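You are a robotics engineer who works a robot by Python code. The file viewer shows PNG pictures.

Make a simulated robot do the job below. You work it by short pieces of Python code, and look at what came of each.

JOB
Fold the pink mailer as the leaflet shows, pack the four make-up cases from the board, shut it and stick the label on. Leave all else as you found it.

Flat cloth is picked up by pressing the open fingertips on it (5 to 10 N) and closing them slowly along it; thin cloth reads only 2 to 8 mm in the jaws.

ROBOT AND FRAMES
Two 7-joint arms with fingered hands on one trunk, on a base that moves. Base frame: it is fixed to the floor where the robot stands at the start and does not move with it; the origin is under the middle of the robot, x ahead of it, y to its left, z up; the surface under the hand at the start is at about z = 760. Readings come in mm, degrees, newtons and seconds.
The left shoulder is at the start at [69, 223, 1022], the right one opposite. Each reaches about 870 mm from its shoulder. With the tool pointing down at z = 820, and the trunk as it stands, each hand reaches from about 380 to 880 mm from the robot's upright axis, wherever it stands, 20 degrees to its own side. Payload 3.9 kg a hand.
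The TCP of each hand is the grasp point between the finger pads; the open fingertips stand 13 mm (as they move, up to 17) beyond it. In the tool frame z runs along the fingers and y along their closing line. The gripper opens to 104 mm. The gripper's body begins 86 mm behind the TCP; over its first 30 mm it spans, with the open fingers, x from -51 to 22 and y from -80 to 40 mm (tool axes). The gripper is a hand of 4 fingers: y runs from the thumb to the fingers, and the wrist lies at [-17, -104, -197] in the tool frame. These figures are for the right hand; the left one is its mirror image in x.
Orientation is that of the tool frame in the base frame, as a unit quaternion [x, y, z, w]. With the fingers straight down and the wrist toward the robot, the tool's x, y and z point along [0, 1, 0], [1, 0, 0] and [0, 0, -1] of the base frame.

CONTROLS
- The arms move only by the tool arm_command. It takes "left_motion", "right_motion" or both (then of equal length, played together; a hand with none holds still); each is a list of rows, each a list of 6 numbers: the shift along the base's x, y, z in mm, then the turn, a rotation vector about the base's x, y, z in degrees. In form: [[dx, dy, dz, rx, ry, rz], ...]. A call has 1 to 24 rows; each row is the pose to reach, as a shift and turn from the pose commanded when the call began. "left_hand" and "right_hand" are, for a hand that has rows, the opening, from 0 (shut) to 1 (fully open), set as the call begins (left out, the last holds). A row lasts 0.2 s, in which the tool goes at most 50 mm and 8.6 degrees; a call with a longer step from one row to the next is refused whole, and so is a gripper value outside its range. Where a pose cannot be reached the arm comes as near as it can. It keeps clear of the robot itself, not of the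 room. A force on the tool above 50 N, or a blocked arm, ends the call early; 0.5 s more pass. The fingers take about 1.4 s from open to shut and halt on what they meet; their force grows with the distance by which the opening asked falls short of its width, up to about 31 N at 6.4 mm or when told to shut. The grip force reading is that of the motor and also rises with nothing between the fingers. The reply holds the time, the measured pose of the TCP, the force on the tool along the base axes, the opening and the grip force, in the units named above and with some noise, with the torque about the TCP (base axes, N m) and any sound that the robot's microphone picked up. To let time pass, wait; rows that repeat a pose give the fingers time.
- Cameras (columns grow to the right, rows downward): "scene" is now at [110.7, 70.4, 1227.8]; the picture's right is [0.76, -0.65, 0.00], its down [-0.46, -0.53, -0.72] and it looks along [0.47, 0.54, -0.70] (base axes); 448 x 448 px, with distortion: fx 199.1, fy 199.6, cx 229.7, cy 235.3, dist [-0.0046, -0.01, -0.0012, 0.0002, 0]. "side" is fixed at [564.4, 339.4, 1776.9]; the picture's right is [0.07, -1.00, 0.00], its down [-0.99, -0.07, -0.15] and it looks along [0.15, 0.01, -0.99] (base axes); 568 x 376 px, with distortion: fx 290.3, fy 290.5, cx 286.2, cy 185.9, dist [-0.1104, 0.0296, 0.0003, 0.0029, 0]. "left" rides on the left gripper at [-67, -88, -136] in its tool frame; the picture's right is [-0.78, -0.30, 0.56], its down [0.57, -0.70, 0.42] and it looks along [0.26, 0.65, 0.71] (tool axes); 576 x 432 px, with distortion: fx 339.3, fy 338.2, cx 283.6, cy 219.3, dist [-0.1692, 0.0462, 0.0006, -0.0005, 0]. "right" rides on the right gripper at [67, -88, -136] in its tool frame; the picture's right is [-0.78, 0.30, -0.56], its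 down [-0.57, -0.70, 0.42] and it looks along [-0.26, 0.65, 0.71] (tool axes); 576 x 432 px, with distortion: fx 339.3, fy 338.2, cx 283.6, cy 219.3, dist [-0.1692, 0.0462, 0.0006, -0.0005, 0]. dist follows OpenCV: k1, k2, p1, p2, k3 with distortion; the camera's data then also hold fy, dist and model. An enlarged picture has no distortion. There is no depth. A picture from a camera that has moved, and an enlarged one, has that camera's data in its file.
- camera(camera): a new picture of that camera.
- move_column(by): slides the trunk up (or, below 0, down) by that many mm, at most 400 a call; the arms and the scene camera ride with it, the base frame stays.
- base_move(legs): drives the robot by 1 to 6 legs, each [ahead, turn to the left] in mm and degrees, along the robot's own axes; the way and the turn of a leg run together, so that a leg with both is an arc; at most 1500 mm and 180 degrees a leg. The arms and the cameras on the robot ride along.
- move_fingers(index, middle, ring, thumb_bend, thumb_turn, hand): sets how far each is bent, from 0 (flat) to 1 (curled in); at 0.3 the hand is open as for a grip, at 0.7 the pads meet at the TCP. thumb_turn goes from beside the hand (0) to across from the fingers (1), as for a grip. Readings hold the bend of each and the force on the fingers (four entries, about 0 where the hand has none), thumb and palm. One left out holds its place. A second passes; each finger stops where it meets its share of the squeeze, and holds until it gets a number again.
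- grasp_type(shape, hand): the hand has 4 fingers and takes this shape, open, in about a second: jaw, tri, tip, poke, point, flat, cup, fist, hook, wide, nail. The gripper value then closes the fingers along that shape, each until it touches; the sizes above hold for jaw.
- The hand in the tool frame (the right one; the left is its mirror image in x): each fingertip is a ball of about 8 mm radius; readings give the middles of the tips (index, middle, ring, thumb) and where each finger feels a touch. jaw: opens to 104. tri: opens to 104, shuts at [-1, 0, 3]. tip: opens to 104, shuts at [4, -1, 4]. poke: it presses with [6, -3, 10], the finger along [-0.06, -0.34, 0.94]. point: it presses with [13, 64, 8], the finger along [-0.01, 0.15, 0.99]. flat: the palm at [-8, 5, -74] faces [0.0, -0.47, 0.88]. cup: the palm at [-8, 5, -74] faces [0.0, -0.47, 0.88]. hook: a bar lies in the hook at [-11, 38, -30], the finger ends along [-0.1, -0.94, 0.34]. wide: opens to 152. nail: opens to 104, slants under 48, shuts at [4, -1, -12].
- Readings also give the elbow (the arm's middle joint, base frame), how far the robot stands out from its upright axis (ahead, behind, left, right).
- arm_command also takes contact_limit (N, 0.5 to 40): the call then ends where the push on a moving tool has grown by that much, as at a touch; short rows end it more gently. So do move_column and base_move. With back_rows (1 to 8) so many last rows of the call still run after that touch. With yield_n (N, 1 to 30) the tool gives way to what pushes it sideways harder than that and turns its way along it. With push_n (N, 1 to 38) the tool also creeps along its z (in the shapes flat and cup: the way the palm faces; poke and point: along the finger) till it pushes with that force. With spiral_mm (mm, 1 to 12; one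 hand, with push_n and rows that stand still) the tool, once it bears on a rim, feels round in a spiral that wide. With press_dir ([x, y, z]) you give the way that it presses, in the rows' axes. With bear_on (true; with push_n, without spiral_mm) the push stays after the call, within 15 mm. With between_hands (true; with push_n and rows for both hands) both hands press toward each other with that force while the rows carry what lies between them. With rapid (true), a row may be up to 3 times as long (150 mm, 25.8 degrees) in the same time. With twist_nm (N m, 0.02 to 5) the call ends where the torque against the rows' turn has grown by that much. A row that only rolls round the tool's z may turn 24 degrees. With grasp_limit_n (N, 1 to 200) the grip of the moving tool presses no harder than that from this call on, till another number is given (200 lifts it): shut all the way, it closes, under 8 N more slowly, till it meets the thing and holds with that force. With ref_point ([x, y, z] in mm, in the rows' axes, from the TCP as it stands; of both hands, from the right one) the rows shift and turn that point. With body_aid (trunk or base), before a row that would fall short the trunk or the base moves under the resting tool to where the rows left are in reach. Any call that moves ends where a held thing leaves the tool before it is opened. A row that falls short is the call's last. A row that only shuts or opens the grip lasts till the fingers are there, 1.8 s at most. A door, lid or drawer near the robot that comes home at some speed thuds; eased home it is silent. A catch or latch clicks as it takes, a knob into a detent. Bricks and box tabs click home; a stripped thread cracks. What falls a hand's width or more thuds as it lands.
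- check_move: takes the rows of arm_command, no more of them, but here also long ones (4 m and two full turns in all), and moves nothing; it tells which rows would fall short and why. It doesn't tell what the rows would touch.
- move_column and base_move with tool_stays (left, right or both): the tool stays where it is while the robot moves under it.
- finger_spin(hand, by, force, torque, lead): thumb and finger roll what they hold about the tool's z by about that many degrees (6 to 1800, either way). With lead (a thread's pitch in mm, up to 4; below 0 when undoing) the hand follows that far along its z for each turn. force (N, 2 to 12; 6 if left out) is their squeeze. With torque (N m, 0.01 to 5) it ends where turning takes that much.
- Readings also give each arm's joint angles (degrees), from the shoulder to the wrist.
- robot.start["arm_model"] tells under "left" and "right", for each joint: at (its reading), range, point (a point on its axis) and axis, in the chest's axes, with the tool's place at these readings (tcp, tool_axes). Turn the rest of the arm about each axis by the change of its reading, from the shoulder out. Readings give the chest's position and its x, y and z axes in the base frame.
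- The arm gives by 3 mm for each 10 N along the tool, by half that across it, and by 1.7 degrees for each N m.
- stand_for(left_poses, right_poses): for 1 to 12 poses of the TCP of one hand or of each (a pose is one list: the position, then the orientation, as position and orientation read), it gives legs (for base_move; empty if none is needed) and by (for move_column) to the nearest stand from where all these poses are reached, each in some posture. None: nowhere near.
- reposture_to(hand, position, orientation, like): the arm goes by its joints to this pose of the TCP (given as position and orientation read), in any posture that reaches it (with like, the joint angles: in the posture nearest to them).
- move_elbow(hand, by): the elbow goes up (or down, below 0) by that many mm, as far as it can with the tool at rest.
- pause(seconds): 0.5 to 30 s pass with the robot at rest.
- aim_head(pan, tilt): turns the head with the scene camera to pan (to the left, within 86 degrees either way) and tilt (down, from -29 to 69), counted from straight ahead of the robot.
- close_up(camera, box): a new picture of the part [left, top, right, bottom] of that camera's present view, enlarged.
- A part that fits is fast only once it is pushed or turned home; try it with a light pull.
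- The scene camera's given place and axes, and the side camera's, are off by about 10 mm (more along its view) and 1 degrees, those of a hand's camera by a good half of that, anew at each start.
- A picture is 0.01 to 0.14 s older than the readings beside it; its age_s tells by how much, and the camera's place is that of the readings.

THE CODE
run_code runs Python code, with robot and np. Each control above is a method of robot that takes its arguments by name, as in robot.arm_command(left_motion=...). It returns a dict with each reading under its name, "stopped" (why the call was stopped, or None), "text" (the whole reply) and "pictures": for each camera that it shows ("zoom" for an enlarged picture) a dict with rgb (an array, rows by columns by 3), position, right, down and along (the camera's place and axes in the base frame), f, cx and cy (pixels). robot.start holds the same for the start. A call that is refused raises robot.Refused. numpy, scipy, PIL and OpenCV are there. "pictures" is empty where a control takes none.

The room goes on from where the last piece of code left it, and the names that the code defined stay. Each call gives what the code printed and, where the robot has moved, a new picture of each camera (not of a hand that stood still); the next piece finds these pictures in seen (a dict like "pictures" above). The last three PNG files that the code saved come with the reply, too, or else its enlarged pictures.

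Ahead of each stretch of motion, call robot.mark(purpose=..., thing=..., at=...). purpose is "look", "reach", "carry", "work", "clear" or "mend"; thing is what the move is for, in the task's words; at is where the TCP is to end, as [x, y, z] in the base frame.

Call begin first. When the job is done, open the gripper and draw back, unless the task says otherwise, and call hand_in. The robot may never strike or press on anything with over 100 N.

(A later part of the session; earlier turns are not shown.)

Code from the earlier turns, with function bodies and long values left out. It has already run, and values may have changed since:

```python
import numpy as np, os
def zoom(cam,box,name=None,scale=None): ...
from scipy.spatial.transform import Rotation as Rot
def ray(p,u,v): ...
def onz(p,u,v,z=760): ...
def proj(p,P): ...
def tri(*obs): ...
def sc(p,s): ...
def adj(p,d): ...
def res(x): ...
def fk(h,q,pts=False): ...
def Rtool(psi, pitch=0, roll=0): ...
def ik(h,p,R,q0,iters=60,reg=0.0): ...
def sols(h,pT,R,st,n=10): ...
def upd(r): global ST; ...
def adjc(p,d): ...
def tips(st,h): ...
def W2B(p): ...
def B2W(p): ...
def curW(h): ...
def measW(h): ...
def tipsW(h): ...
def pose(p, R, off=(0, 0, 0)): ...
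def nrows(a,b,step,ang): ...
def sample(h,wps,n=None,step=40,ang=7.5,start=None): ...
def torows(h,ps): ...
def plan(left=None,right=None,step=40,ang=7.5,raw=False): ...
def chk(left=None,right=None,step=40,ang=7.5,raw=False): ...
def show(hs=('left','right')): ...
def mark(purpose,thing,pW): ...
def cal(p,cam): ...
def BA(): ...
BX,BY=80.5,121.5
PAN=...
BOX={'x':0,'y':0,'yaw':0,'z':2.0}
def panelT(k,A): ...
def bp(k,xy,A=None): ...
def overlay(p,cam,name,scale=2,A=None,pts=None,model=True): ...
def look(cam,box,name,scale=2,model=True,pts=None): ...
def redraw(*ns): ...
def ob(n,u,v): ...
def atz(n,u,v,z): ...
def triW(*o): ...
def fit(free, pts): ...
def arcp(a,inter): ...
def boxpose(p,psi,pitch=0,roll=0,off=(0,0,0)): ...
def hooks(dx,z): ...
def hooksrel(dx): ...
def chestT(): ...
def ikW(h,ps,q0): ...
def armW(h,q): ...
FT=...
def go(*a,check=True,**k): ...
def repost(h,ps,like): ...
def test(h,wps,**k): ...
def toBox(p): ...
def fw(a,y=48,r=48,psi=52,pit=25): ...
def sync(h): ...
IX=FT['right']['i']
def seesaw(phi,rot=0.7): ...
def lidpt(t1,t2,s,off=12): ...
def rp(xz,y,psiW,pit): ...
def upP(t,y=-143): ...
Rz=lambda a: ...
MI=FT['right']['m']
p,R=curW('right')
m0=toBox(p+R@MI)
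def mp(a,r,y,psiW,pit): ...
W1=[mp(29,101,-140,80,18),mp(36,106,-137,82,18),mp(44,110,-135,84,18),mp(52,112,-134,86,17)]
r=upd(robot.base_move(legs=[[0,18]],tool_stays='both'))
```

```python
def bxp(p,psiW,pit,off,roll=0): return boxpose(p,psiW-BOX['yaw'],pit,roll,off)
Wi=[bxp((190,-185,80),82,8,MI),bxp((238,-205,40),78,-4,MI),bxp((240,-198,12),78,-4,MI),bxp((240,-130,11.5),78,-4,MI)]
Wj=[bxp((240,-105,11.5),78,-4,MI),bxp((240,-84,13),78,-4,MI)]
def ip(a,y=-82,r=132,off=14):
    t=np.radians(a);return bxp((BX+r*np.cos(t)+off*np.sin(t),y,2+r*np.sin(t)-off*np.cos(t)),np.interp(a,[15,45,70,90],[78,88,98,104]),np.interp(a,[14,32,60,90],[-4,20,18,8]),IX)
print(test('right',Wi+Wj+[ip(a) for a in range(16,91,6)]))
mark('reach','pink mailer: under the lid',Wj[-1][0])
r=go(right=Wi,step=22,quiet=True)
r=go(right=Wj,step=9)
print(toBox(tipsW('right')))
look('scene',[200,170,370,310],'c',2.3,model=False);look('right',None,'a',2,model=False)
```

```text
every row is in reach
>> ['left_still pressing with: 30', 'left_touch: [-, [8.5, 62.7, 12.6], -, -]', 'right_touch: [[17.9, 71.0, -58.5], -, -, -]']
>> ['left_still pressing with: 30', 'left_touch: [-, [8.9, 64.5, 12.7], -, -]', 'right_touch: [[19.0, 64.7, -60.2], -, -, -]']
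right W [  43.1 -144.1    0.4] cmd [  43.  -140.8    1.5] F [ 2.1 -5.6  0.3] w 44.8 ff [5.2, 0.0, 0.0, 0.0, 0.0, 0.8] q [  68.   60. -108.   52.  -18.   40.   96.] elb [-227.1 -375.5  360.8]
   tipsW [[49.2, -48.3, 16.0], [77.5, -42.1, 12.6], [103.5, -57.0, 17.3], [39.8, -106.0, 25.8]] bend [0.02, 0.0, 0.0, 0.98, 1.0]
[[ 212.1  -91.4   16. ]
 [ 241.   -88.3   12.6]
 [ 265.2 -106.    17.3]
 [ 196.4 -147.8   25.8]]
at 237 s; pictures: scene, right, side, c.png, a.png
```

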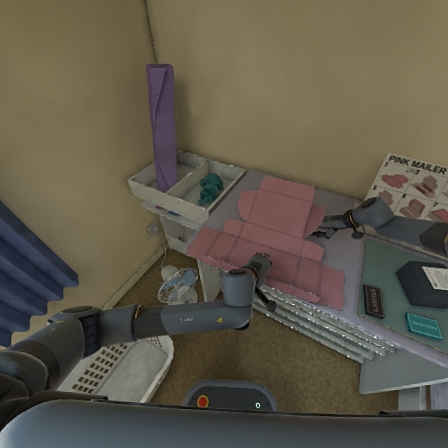

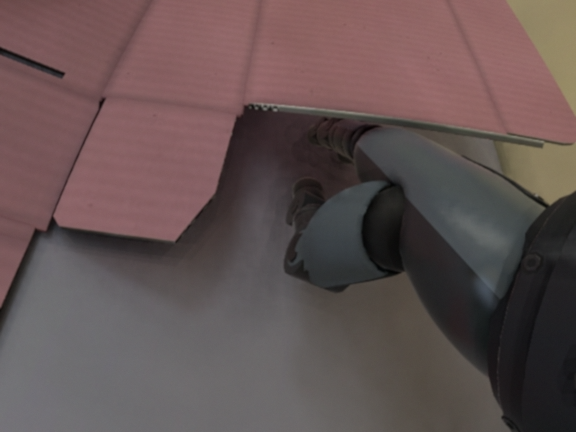

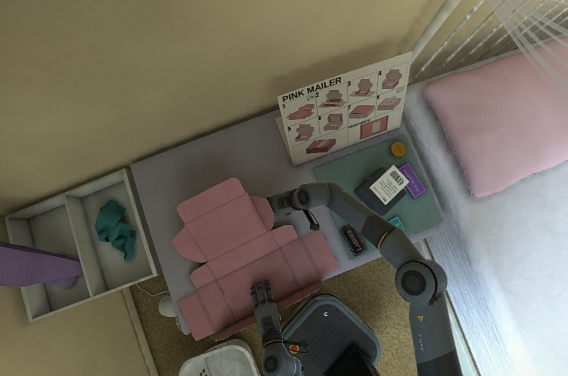

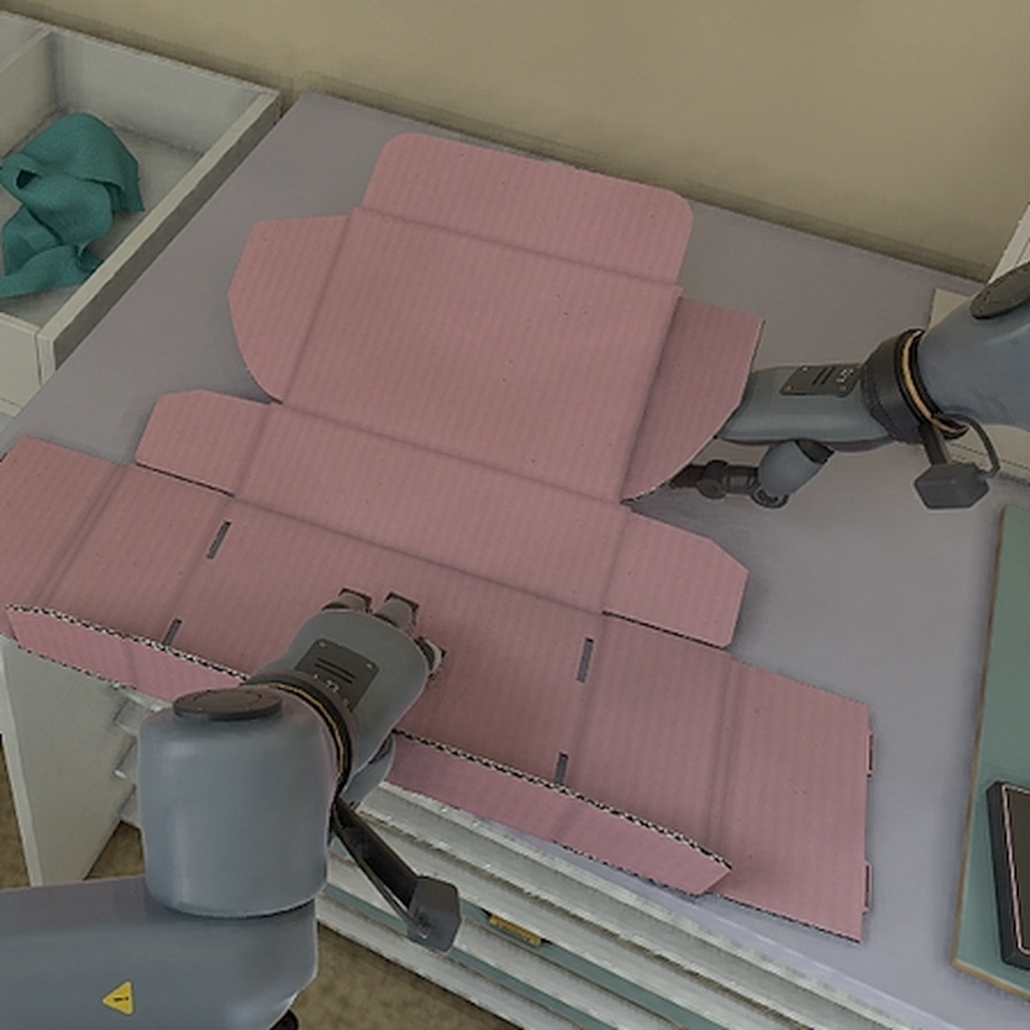

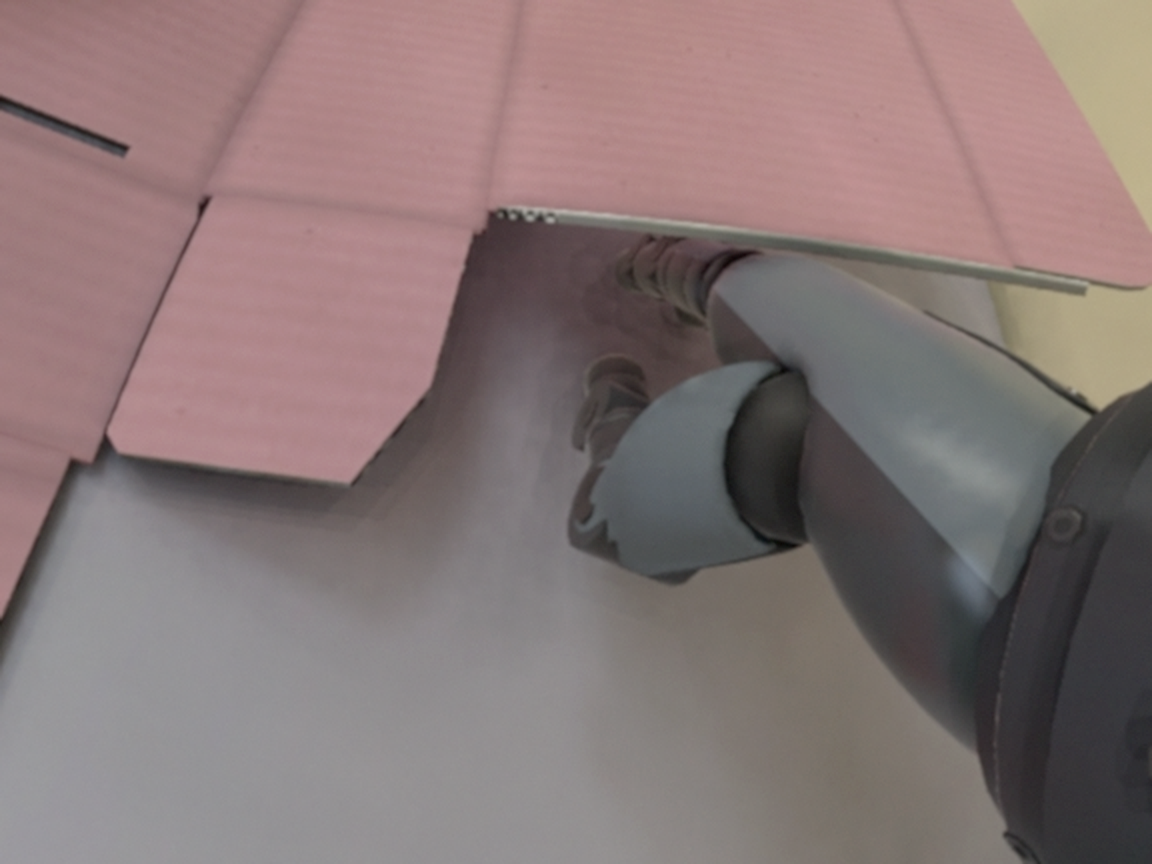

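```python
mark('work','pink mailer: raise the back wall and lid',ip(88)[0])
r=go(right=[ip(a,y=np.interp(a,[15,35,60],[-88,-84,-76])) for a in range(16,62,4)],step=13,ang=4)
BOX.update(back=62,lid=3)
look('scene',[170,130,370,320],'c',2.3);look('side',[150,160,350,360],'b',2)
```

```text
>> ['left_still pressing with: 30', 'left_touch: [-, [10.0, 63.8, 12.3], -, -]', 'right_touch: [[20.2, 68.4, -57.8], -, -, -]']
STOPPED stopped in row 4 (right hand): the held thing left the tool; the commanded pose is now the measured one
right W [  46.2 -139.3    0.9] cmd [  46.2 -139.3    0.9] F [ 0.9 -0.3 -1.6] w 45.7 ff [2.1, 0.0, 0.1, 0.1, 0.0, 0.3] q [ 60.  61. -99.  52. -11.  42.  84.] elb [-236.4 -392.1  343.7]
   tipsW [[47.3, -45.2, 32.5], [75.8, -39.2, 30.1], [102.3, -53.7, 33.4], [40.4, -105.8, 31.7]] bend [0.01, 0.0, 0.0, 0.98, 1.0]
at 242 s; pictures: scene, right, side, c.png, b.png
```

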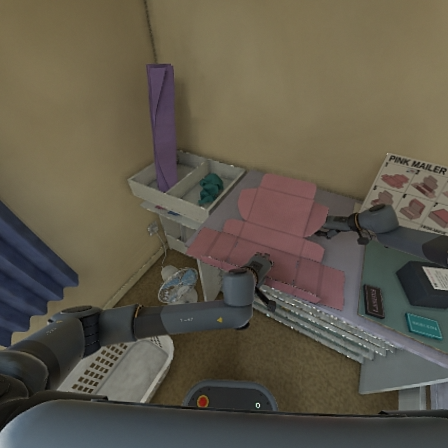

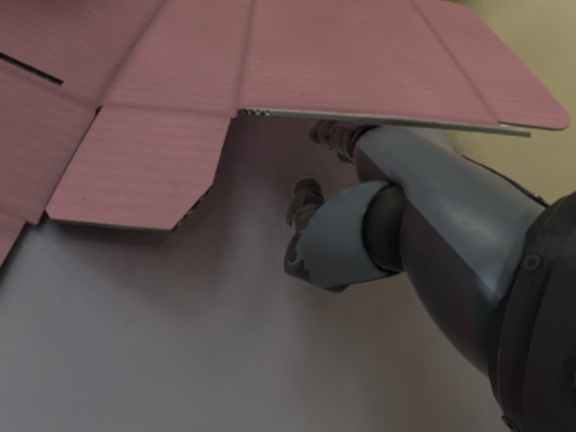

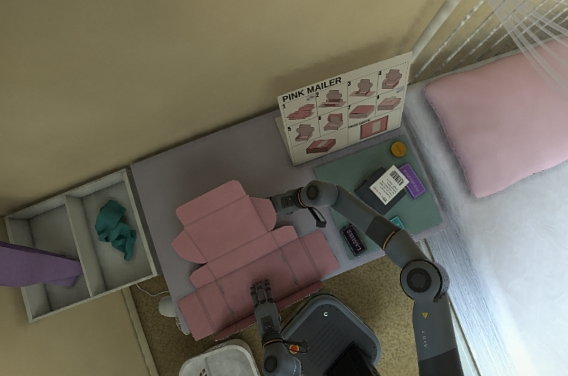

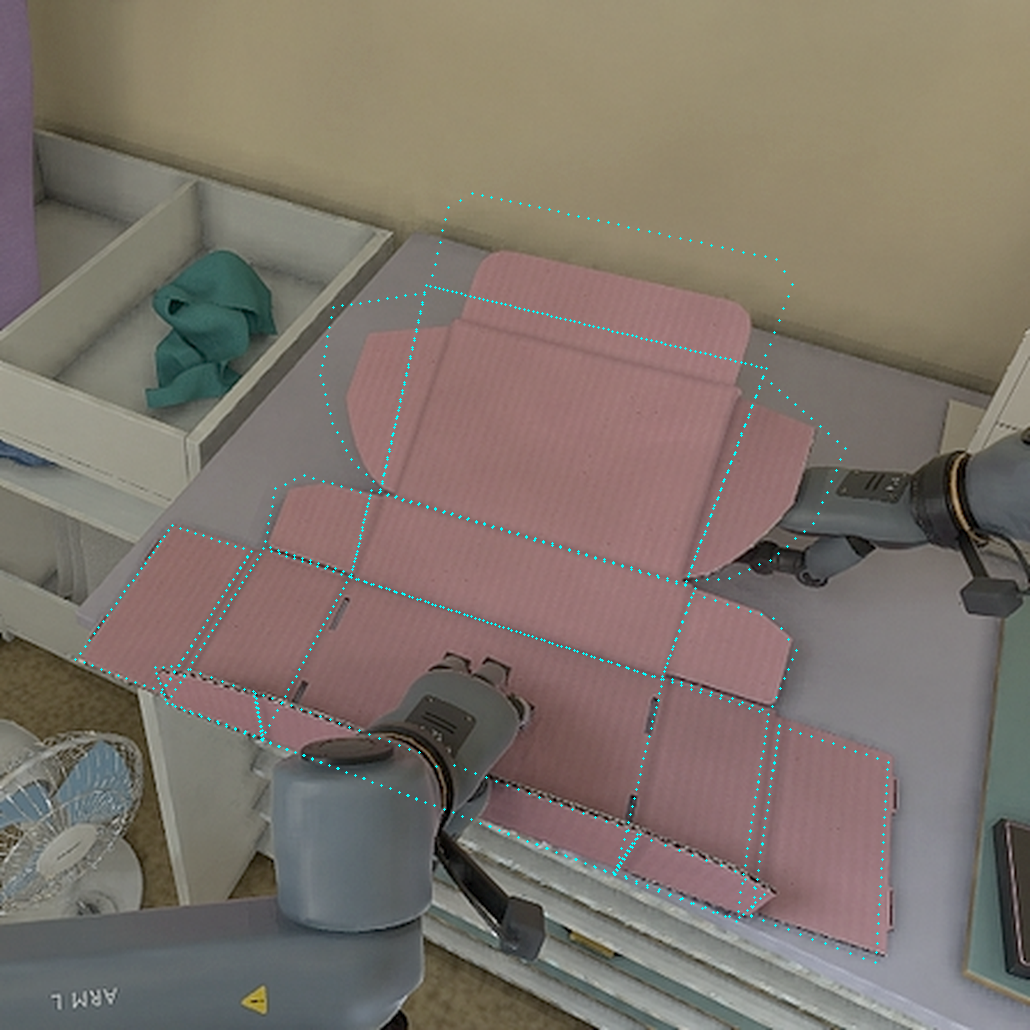

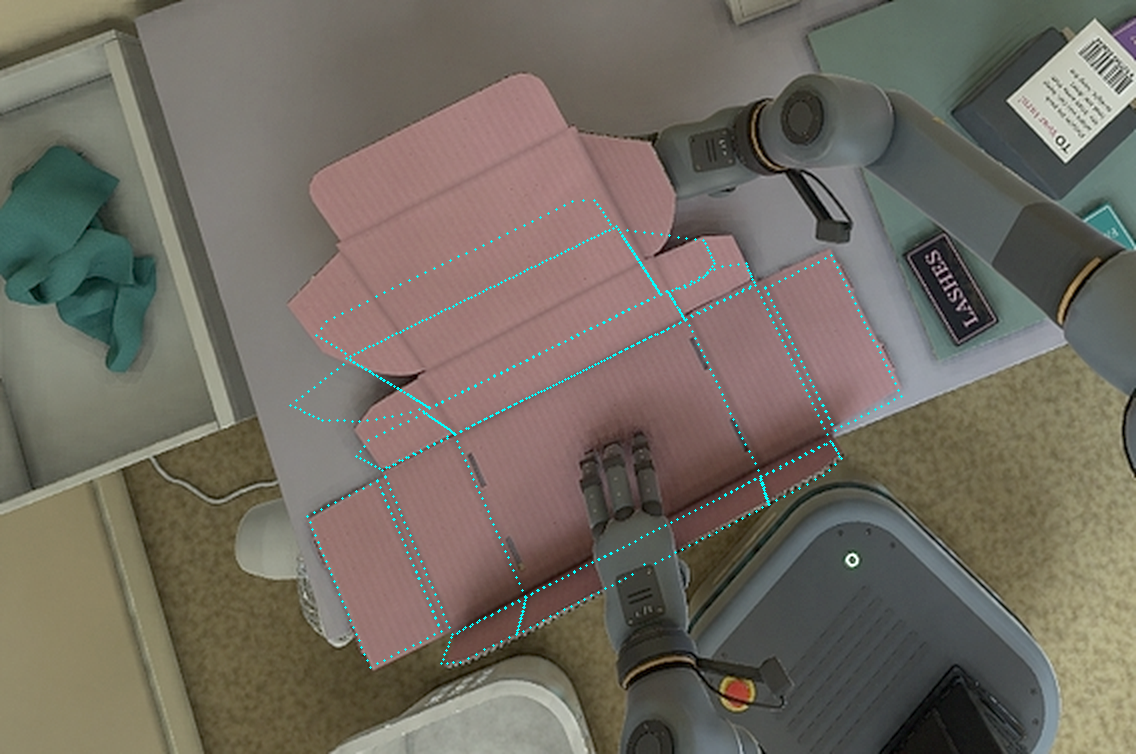

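```python
def ipy(a): return ip(a,y=np.interp(a,[15,35,60,90],[-88,-84,-76,-66]))
r=go(right=[ipy(a) for a in range(22,87,4)],step=13,ang=4)
print(toBox(tipsW('right')))
BOX.update(back=85,lid=3)
look('scene',[170,110,390,330],'c',2.3);look('side',[150,160,350,360],'b',2)
```

```text
>> ['left_still pressing with: 30', 'left_touch: [-, [9.8, 62.5, 11.4], -, -]', 'right_touch: [[20.5, 68.8, -58.4], -, -, -]']
STOPPED stopped in row 3 (right hand): the held thing left the tool; the commanded pose is now the measured one
right W [  44.9 -135.8    4.1] cmd [  44.9 -135.8    4.1] F [ 2.1 -2.1 -0.1] w 45.7 ff [2.6, 0.0, 0.0, 0.0, 0.1, 0.3] q [ 58.  61. -96.  52.  -9.  42.  80.] elb [-238.8 -395.9  334.6]
   tipsW [[44.4, -43.4, 40.4], [72.9, -36.9, 38.6], [99.5, -51.2, 41.3], [38.4, -104.0, 36.5]] bend [0.01, 0.0, 0.0, 0.98, 1.0]
[[ 207.9  -86.1   40.4]
 [ 236.9  -82.7   38.6]
 [ 261.8  -99.8   41.3]
 [ 195.3 -145.6   36.5]]
at 248 s; pictures: scene, right, side, c.png, b.png
```

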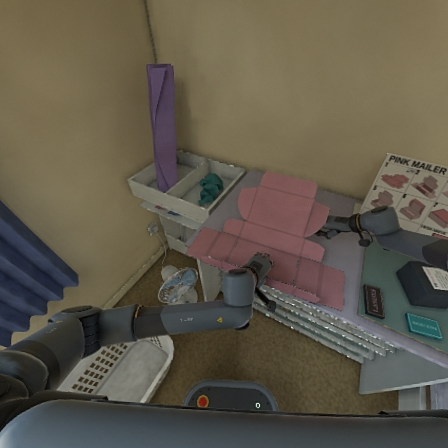

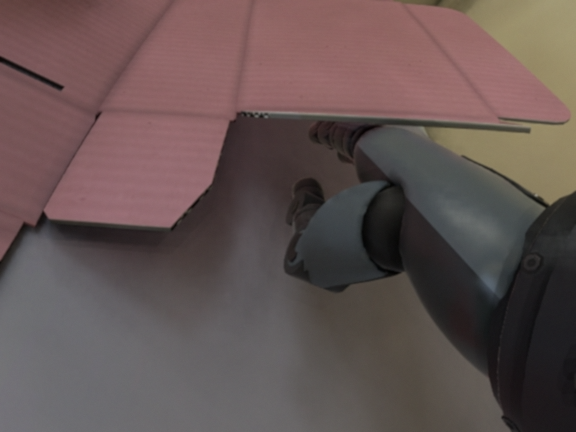

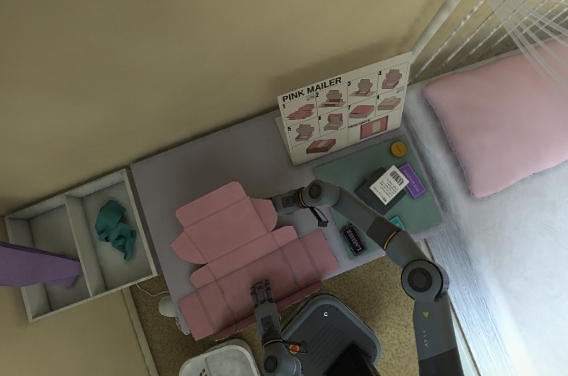

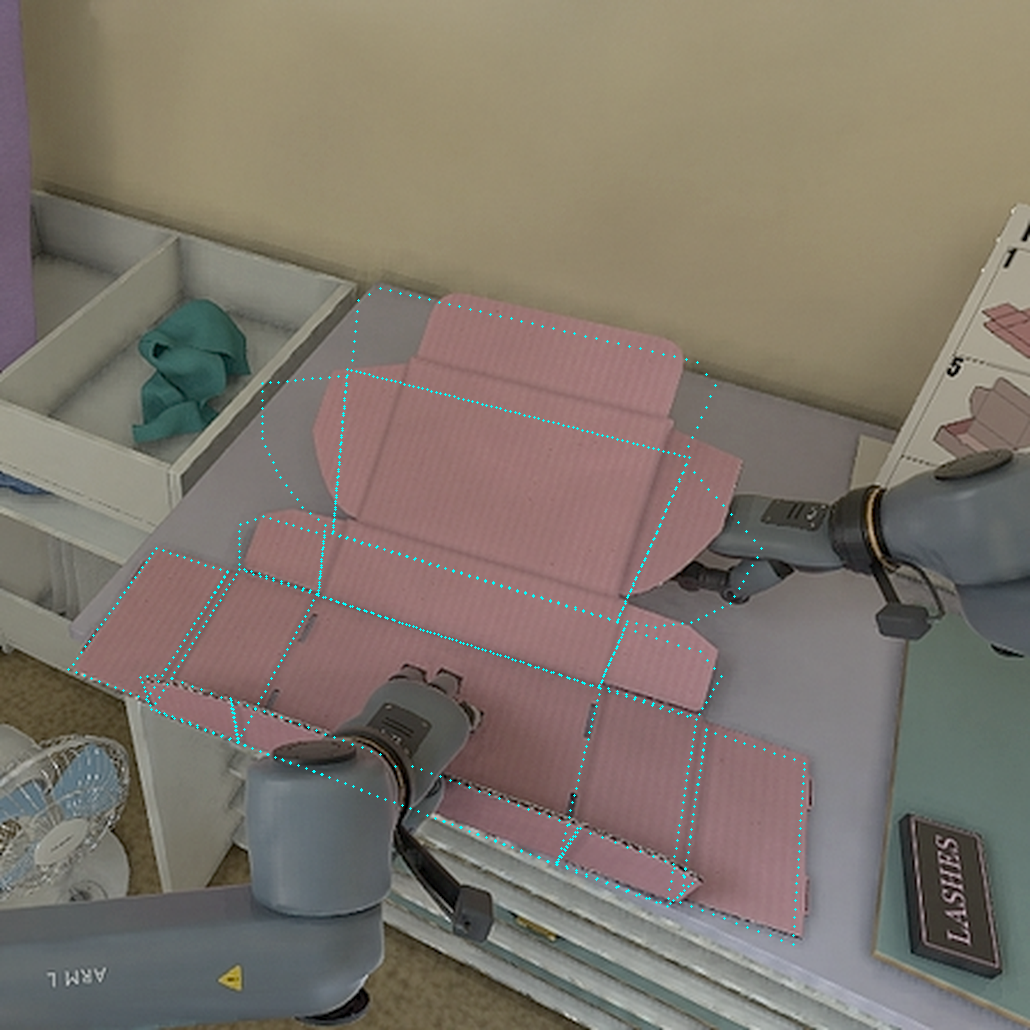

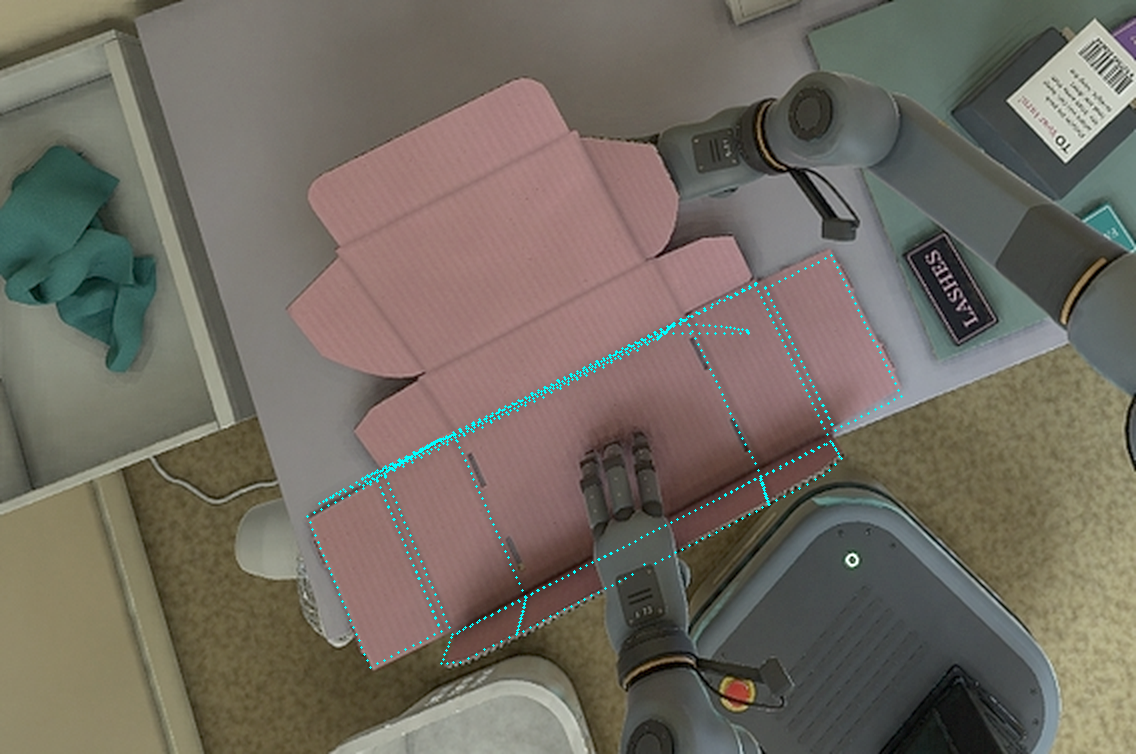

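```python
def gopath(h,wps,tries=6,**k):
    wps=list(wps)
    for t in range(tries):
        r=go(**{h:wps},quiet=True,**k)
        if not(r['stopped'] and 'left the tool' in r['stopped']): break
        p,R=curW(h);d=[np.linalg.norm(w[0]-p)+2*np.degrees(Rot.from_matrix(w[1]@R.T).magnitude()) for w in wps]
        i=int(np.argmin(d))
        wps=wps[min(i+1,len(wps)-1):]
    show([h]);return r
r=gopath('right',[ipy(a) for a in range(26,87,4)],step=13,ang=4)
print(toBox(tipsW('right')))
look('scene',[170,110,390,330],'c',2.3);look('side',[150,160,350,360],'b',2)
```

```text
>> ['left_still pressing with: 30', 'left_touch: [-, [10.0, 62.4, 12.7], -, -]', 'right_touch: [[22.7, 95.5, -23.3], -, -, -]']
right W [ -25.7 -120.6   92.9] cmd [ -25.4 -120.2   93.4] F [ 0.8 -0.2 -1.2] w 45.3 ff [1.7, 0.1, 0.0, 0.0, 0.1, 0.1] q [ 66.  72. -94.  69. -20.  55.  78.] elb [-245.  -429.1  391.6]
   tipsW [[-61.6, -35.9, 130.0], [-37.7, -19.0, 128.5], [-7.7, -22.1, 131.5], [-44.0, -94.1, 125.5]] bend [0.01, 0.0, 0.0, 0.98, 1.0]
[[ 103.4  -66.9  130. ]
 [ 129.   -52.7  128.5]
 [ 158.5  -59.1  131.5]
 [ 114.5 -126.7  125.5]]
at 255 s; pictures: scene, right, side, c.png, b.png
```

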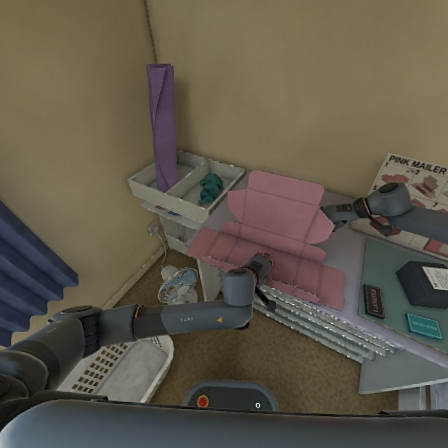

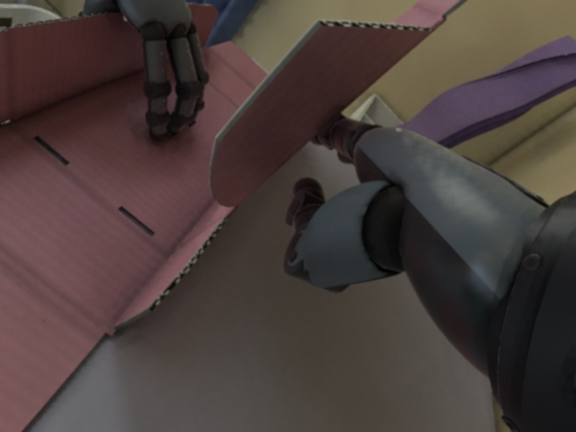

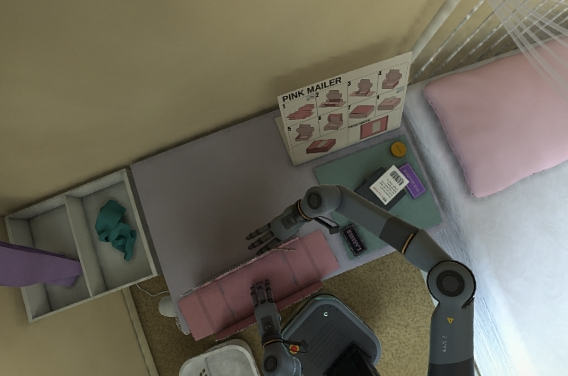

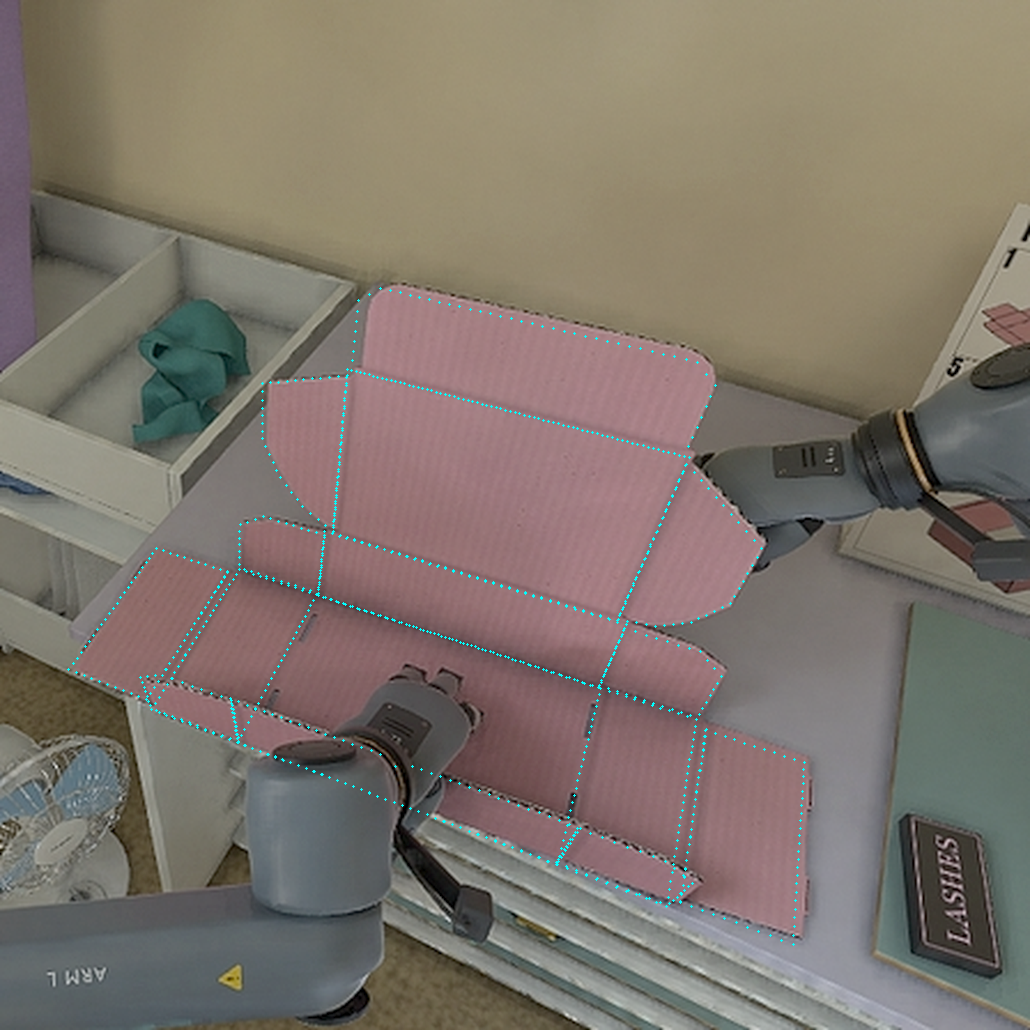

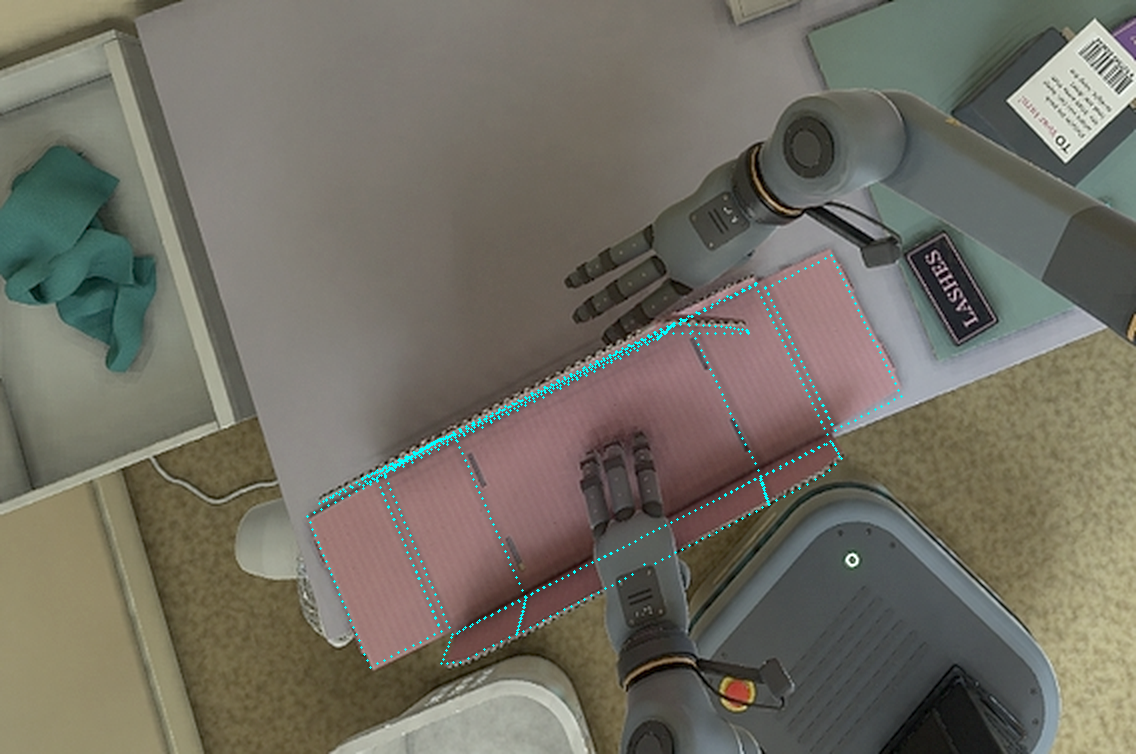

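```python
def ip2(a):
    t=np.radians(a);r_=np.interp(a,[86,125],[132,100]);off=12.5
    return bxp((BX+r_*np.cos(t)+off*np.sin(t),np.interp(a,[86,120],[-66,-45]),2+r_*np.sin(t)-off*np.cos(t)),np.interp(a,[86,115],[103,110]),np.interp(a,[86,115],[9,2]),IX,np.interp(a,[90,140],[0,-25]))
mark('work','pink mailer: crease the back wall',ip2(142)[0])
r=gopath('right',[ip2(a) for a in range(90,133,4)],step=13,ang=4)
BOX.update(back=130,lid=2)
look('left',None,'a');look('right',None,'c');look('side',[150,160,350,360],'b',2)
```

```text
>> ['left_still pressing with: 30', 'left_touch: [-, [10.8, 63.0, 12.0], -, -]', 'right_touch: [[22.0, 98.2, -23.7], -, -, -]']
right W [ -84.7 -101.7   66.6] cmd [ -85.6 -102.5   66.4] F [ 1.5 -1.4  1.3] w 46.9 ff [1.5, 0.0, 0.0, 0.0, 0.0, 0.0] q [ 62.  83. -93.  96. -33.  28.  72.] elb [-268.  -475.   409.9]
   tipsW [[-140.2, -21.3, 87.6], [-118.2, -1.8, 92.4], [-91.1, -2.0, 106.0], [-115.9, -77.2, 89.7]] bend [0.0, 0.0, 0.0, 0.98, 1.0]
at 262 s; pictures: scene, right, side, a.png, c.png, b.png
```

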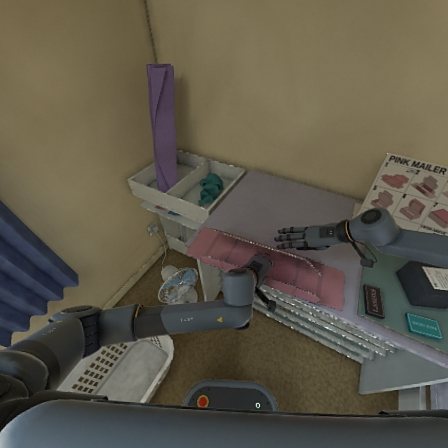

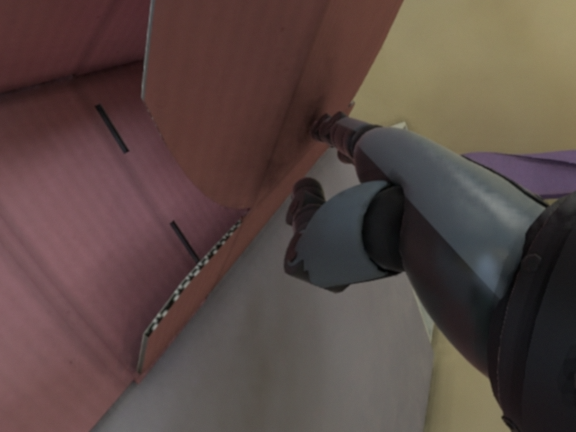

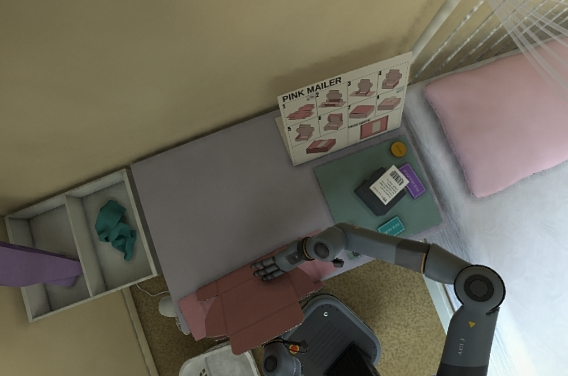

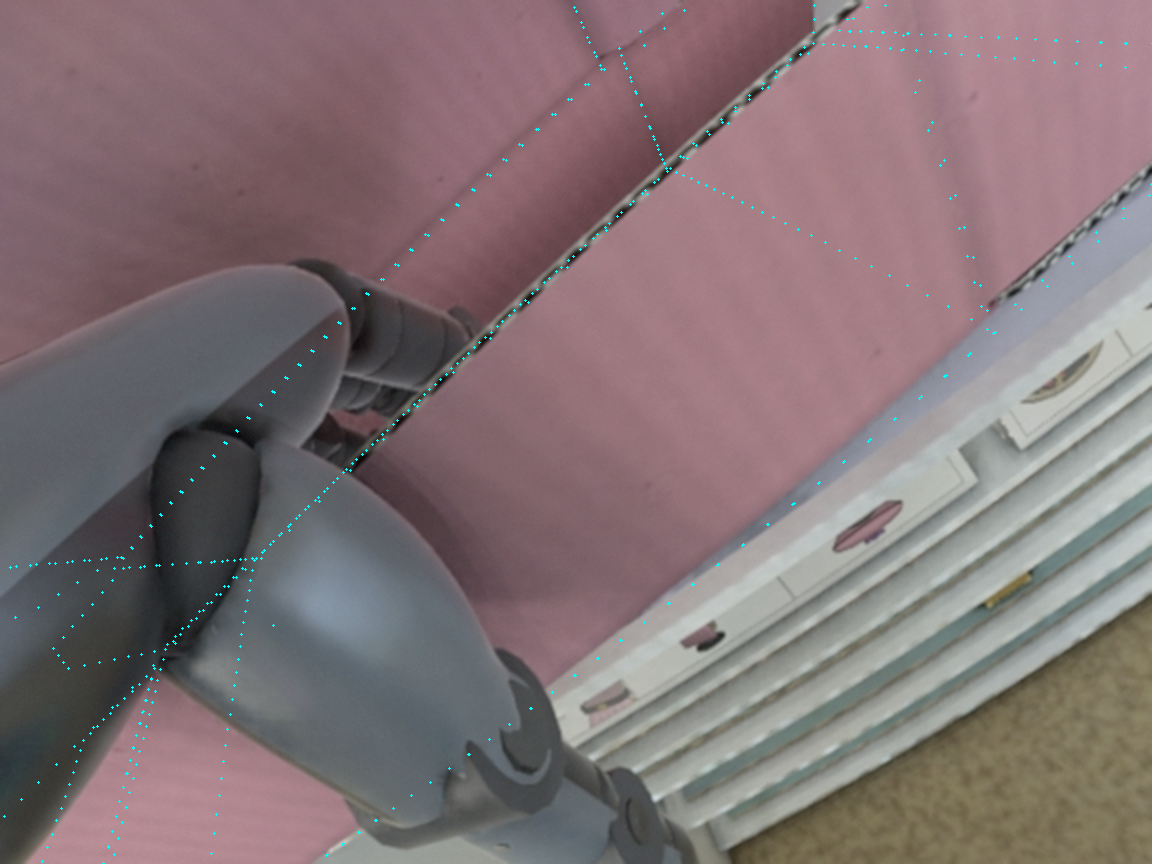

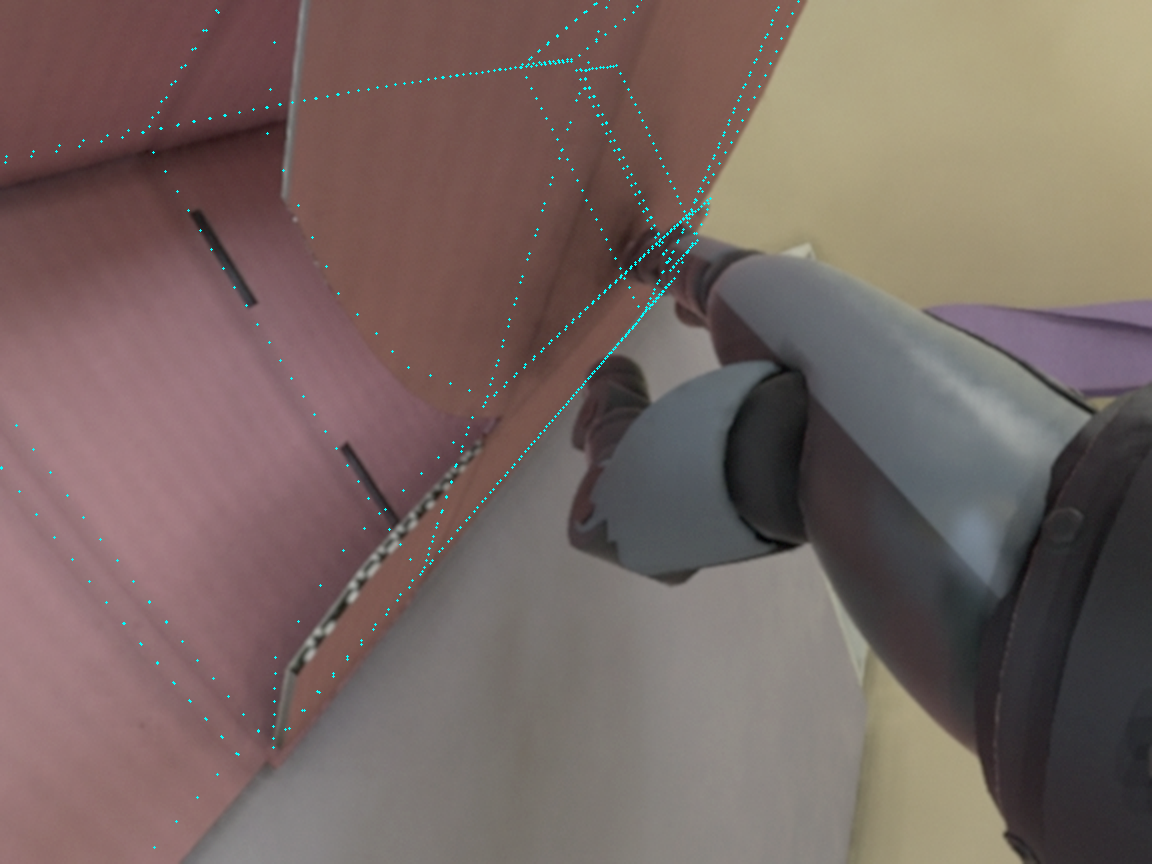

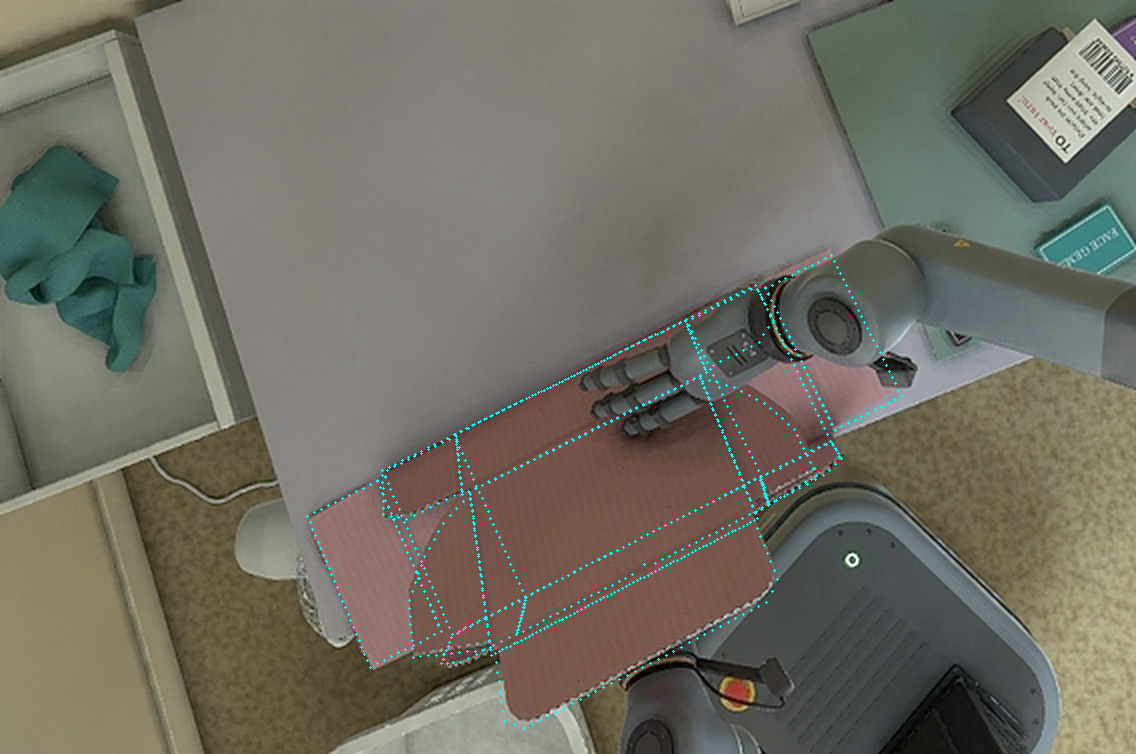

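```python
print(BOX)
print(PAN)
show()
```

```text
{'x': -171.7, 'y': 19.3, 'yaw': 6.3, 'z': 2.0, 'front': 82.9, 'ry': 0, 'back': 130, 'lid': 2, 'lfR': 27.6}
{'base': (None, None, [(-80.5, -121.5), (80.5, -121.5), (80.5, 121.5), (-80.5, 121.5)]), 'front': ('base', ((-80.5, 0), (0, 1)), [(-80.5, -121), (-151, -121), (-151, -11), (-141, 0), (-151, 11), (-151, 121), (-80.5, 121)]), 'back': ('base', ((80.5, 0), (0, -1)), [(80.5, -120), (153, -120), (153, 120), (80.5, 120)]), 'lid': ('back', ((154, 0), (0, -1)), [(154, -113), (308, -113), (308, 113), (154, 113)]), 'tuck': ('lid', ((308, 0), (0, -1)), [(308, -110), (360, -110), (372, -96), (372, 96), (360, 110), (308, 110)]), 'efL': ('front', ((0, 120), (1, 0)), [(-83, 120), (-83, 190), (-87, 195), (-132, 195), (-149, 174), (-149, 120)]), 'ebL': ('back', ((0, 120), (1, 0)), [(83, 120), (83, 190), (87, 195), (132, 195), (149, 174), (149, 120)]), 'sideL': ('base', ((0, 121.5), (1, 0)), [(-80.5, 121.5), (-80.5, 195), (80.5, 195), (80.5, 121.5)]), 'spL': ('sideL', ((0, 195), (1, 0)), [(-74, 195), (-74, 203), (74, 203), (74, 195)]), 'inL': ('spL', ((0, 203), (1, 0)), [(-73.5, 203), (-73.5, 274), (73.5, 274), (73.5, 203)]), 'lfL': ('lid', ((0, 113), (1, 0)), [(156, 113), (172, 140), (195, 160), (228, 176), (278, 176), (303, 113)]), 'efR': ('front', ((0, -120), (-1, 0)), [(-83, -120), (-83, -190), (-87, -195), (-132, -195), (-149, -174), (-149, -120)]), 'ebR': ('back', ((0, -120), (-1, 0)), [(83, -120), (83, -190), (87, -195), (132, -195), (149, -174), (149, -120)]), 'sideR': ('base', ((0, -121.5), (-1, 0)), [(-80.5, -121.5), (-80.5, -195), (80.5, -195), (80.5, -121.5)]), 'spR': ('sideR', ((0, -195), (-1, 0)), [(-74, -195), (-74, -203), (74, -203), (74, -195)]), 'inR': ('spR', ((0, -203), (-1, 0)), [(-73.5, -203), (-73.5, -274), (73.5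, -274), (73.5, -203)]), 'lfR': ('lid', ((0, -113), (-1, 0)), [(156, -113), (172, -140), (195, -160), (228, -176), (278, -176), (303, -113)])}
left W [-227.5   -3.3    0.4] cmd [-230.8   -5.7    1.1] F [ 1.7  7.1 29.1] w 93.6 ff [0.1, 29.0, 0.1, 0.1, 0.0, 0.0] q [ 30.  29. -73. 108.  -7. -60.  65.] elb [-626.7  245.6  169. ]
   tipsW [[-170.0, -16.4, 10.9], [-167.0, 7.2, 9.9], [-168.4, 31.0, 13.8], [-286.3, -2.5, -12.8]] bend [0.31, 0.3, 0.3, 0.36, 0.97]
right W [ -84.7 -101.7   66.6] cmd [ -85.6 -102.5   66.4] F [ 1.5 -1.4  1.3] w 46.9 ff [1.5, 0.0, 0.0, 0.0, 0.0, 0.0] q [ 62.  83. -93.  96. -33.  28.  72.] elb [-268.  -475.   409.9]
   tipsW [[-140.2, -21.3, 87.6], [-118.2, -1.8, 92.4], [-91.1, -2.0, 106.0], [-115.9, -77.2, 89.7]] bend [0.0, 0.0, 0.0, 0.98, 1.0]
at 262 s; pictures: none, as the robot has not moved
```

```python
look('scene',[170,110,390,330],'sc',2.3)
look('side',[150,160,350,360],'sd',2)
look('left',None,'lf',1.5)
```

```text
at 266 s; pictures: sc.png, sd.png, lf.png
```

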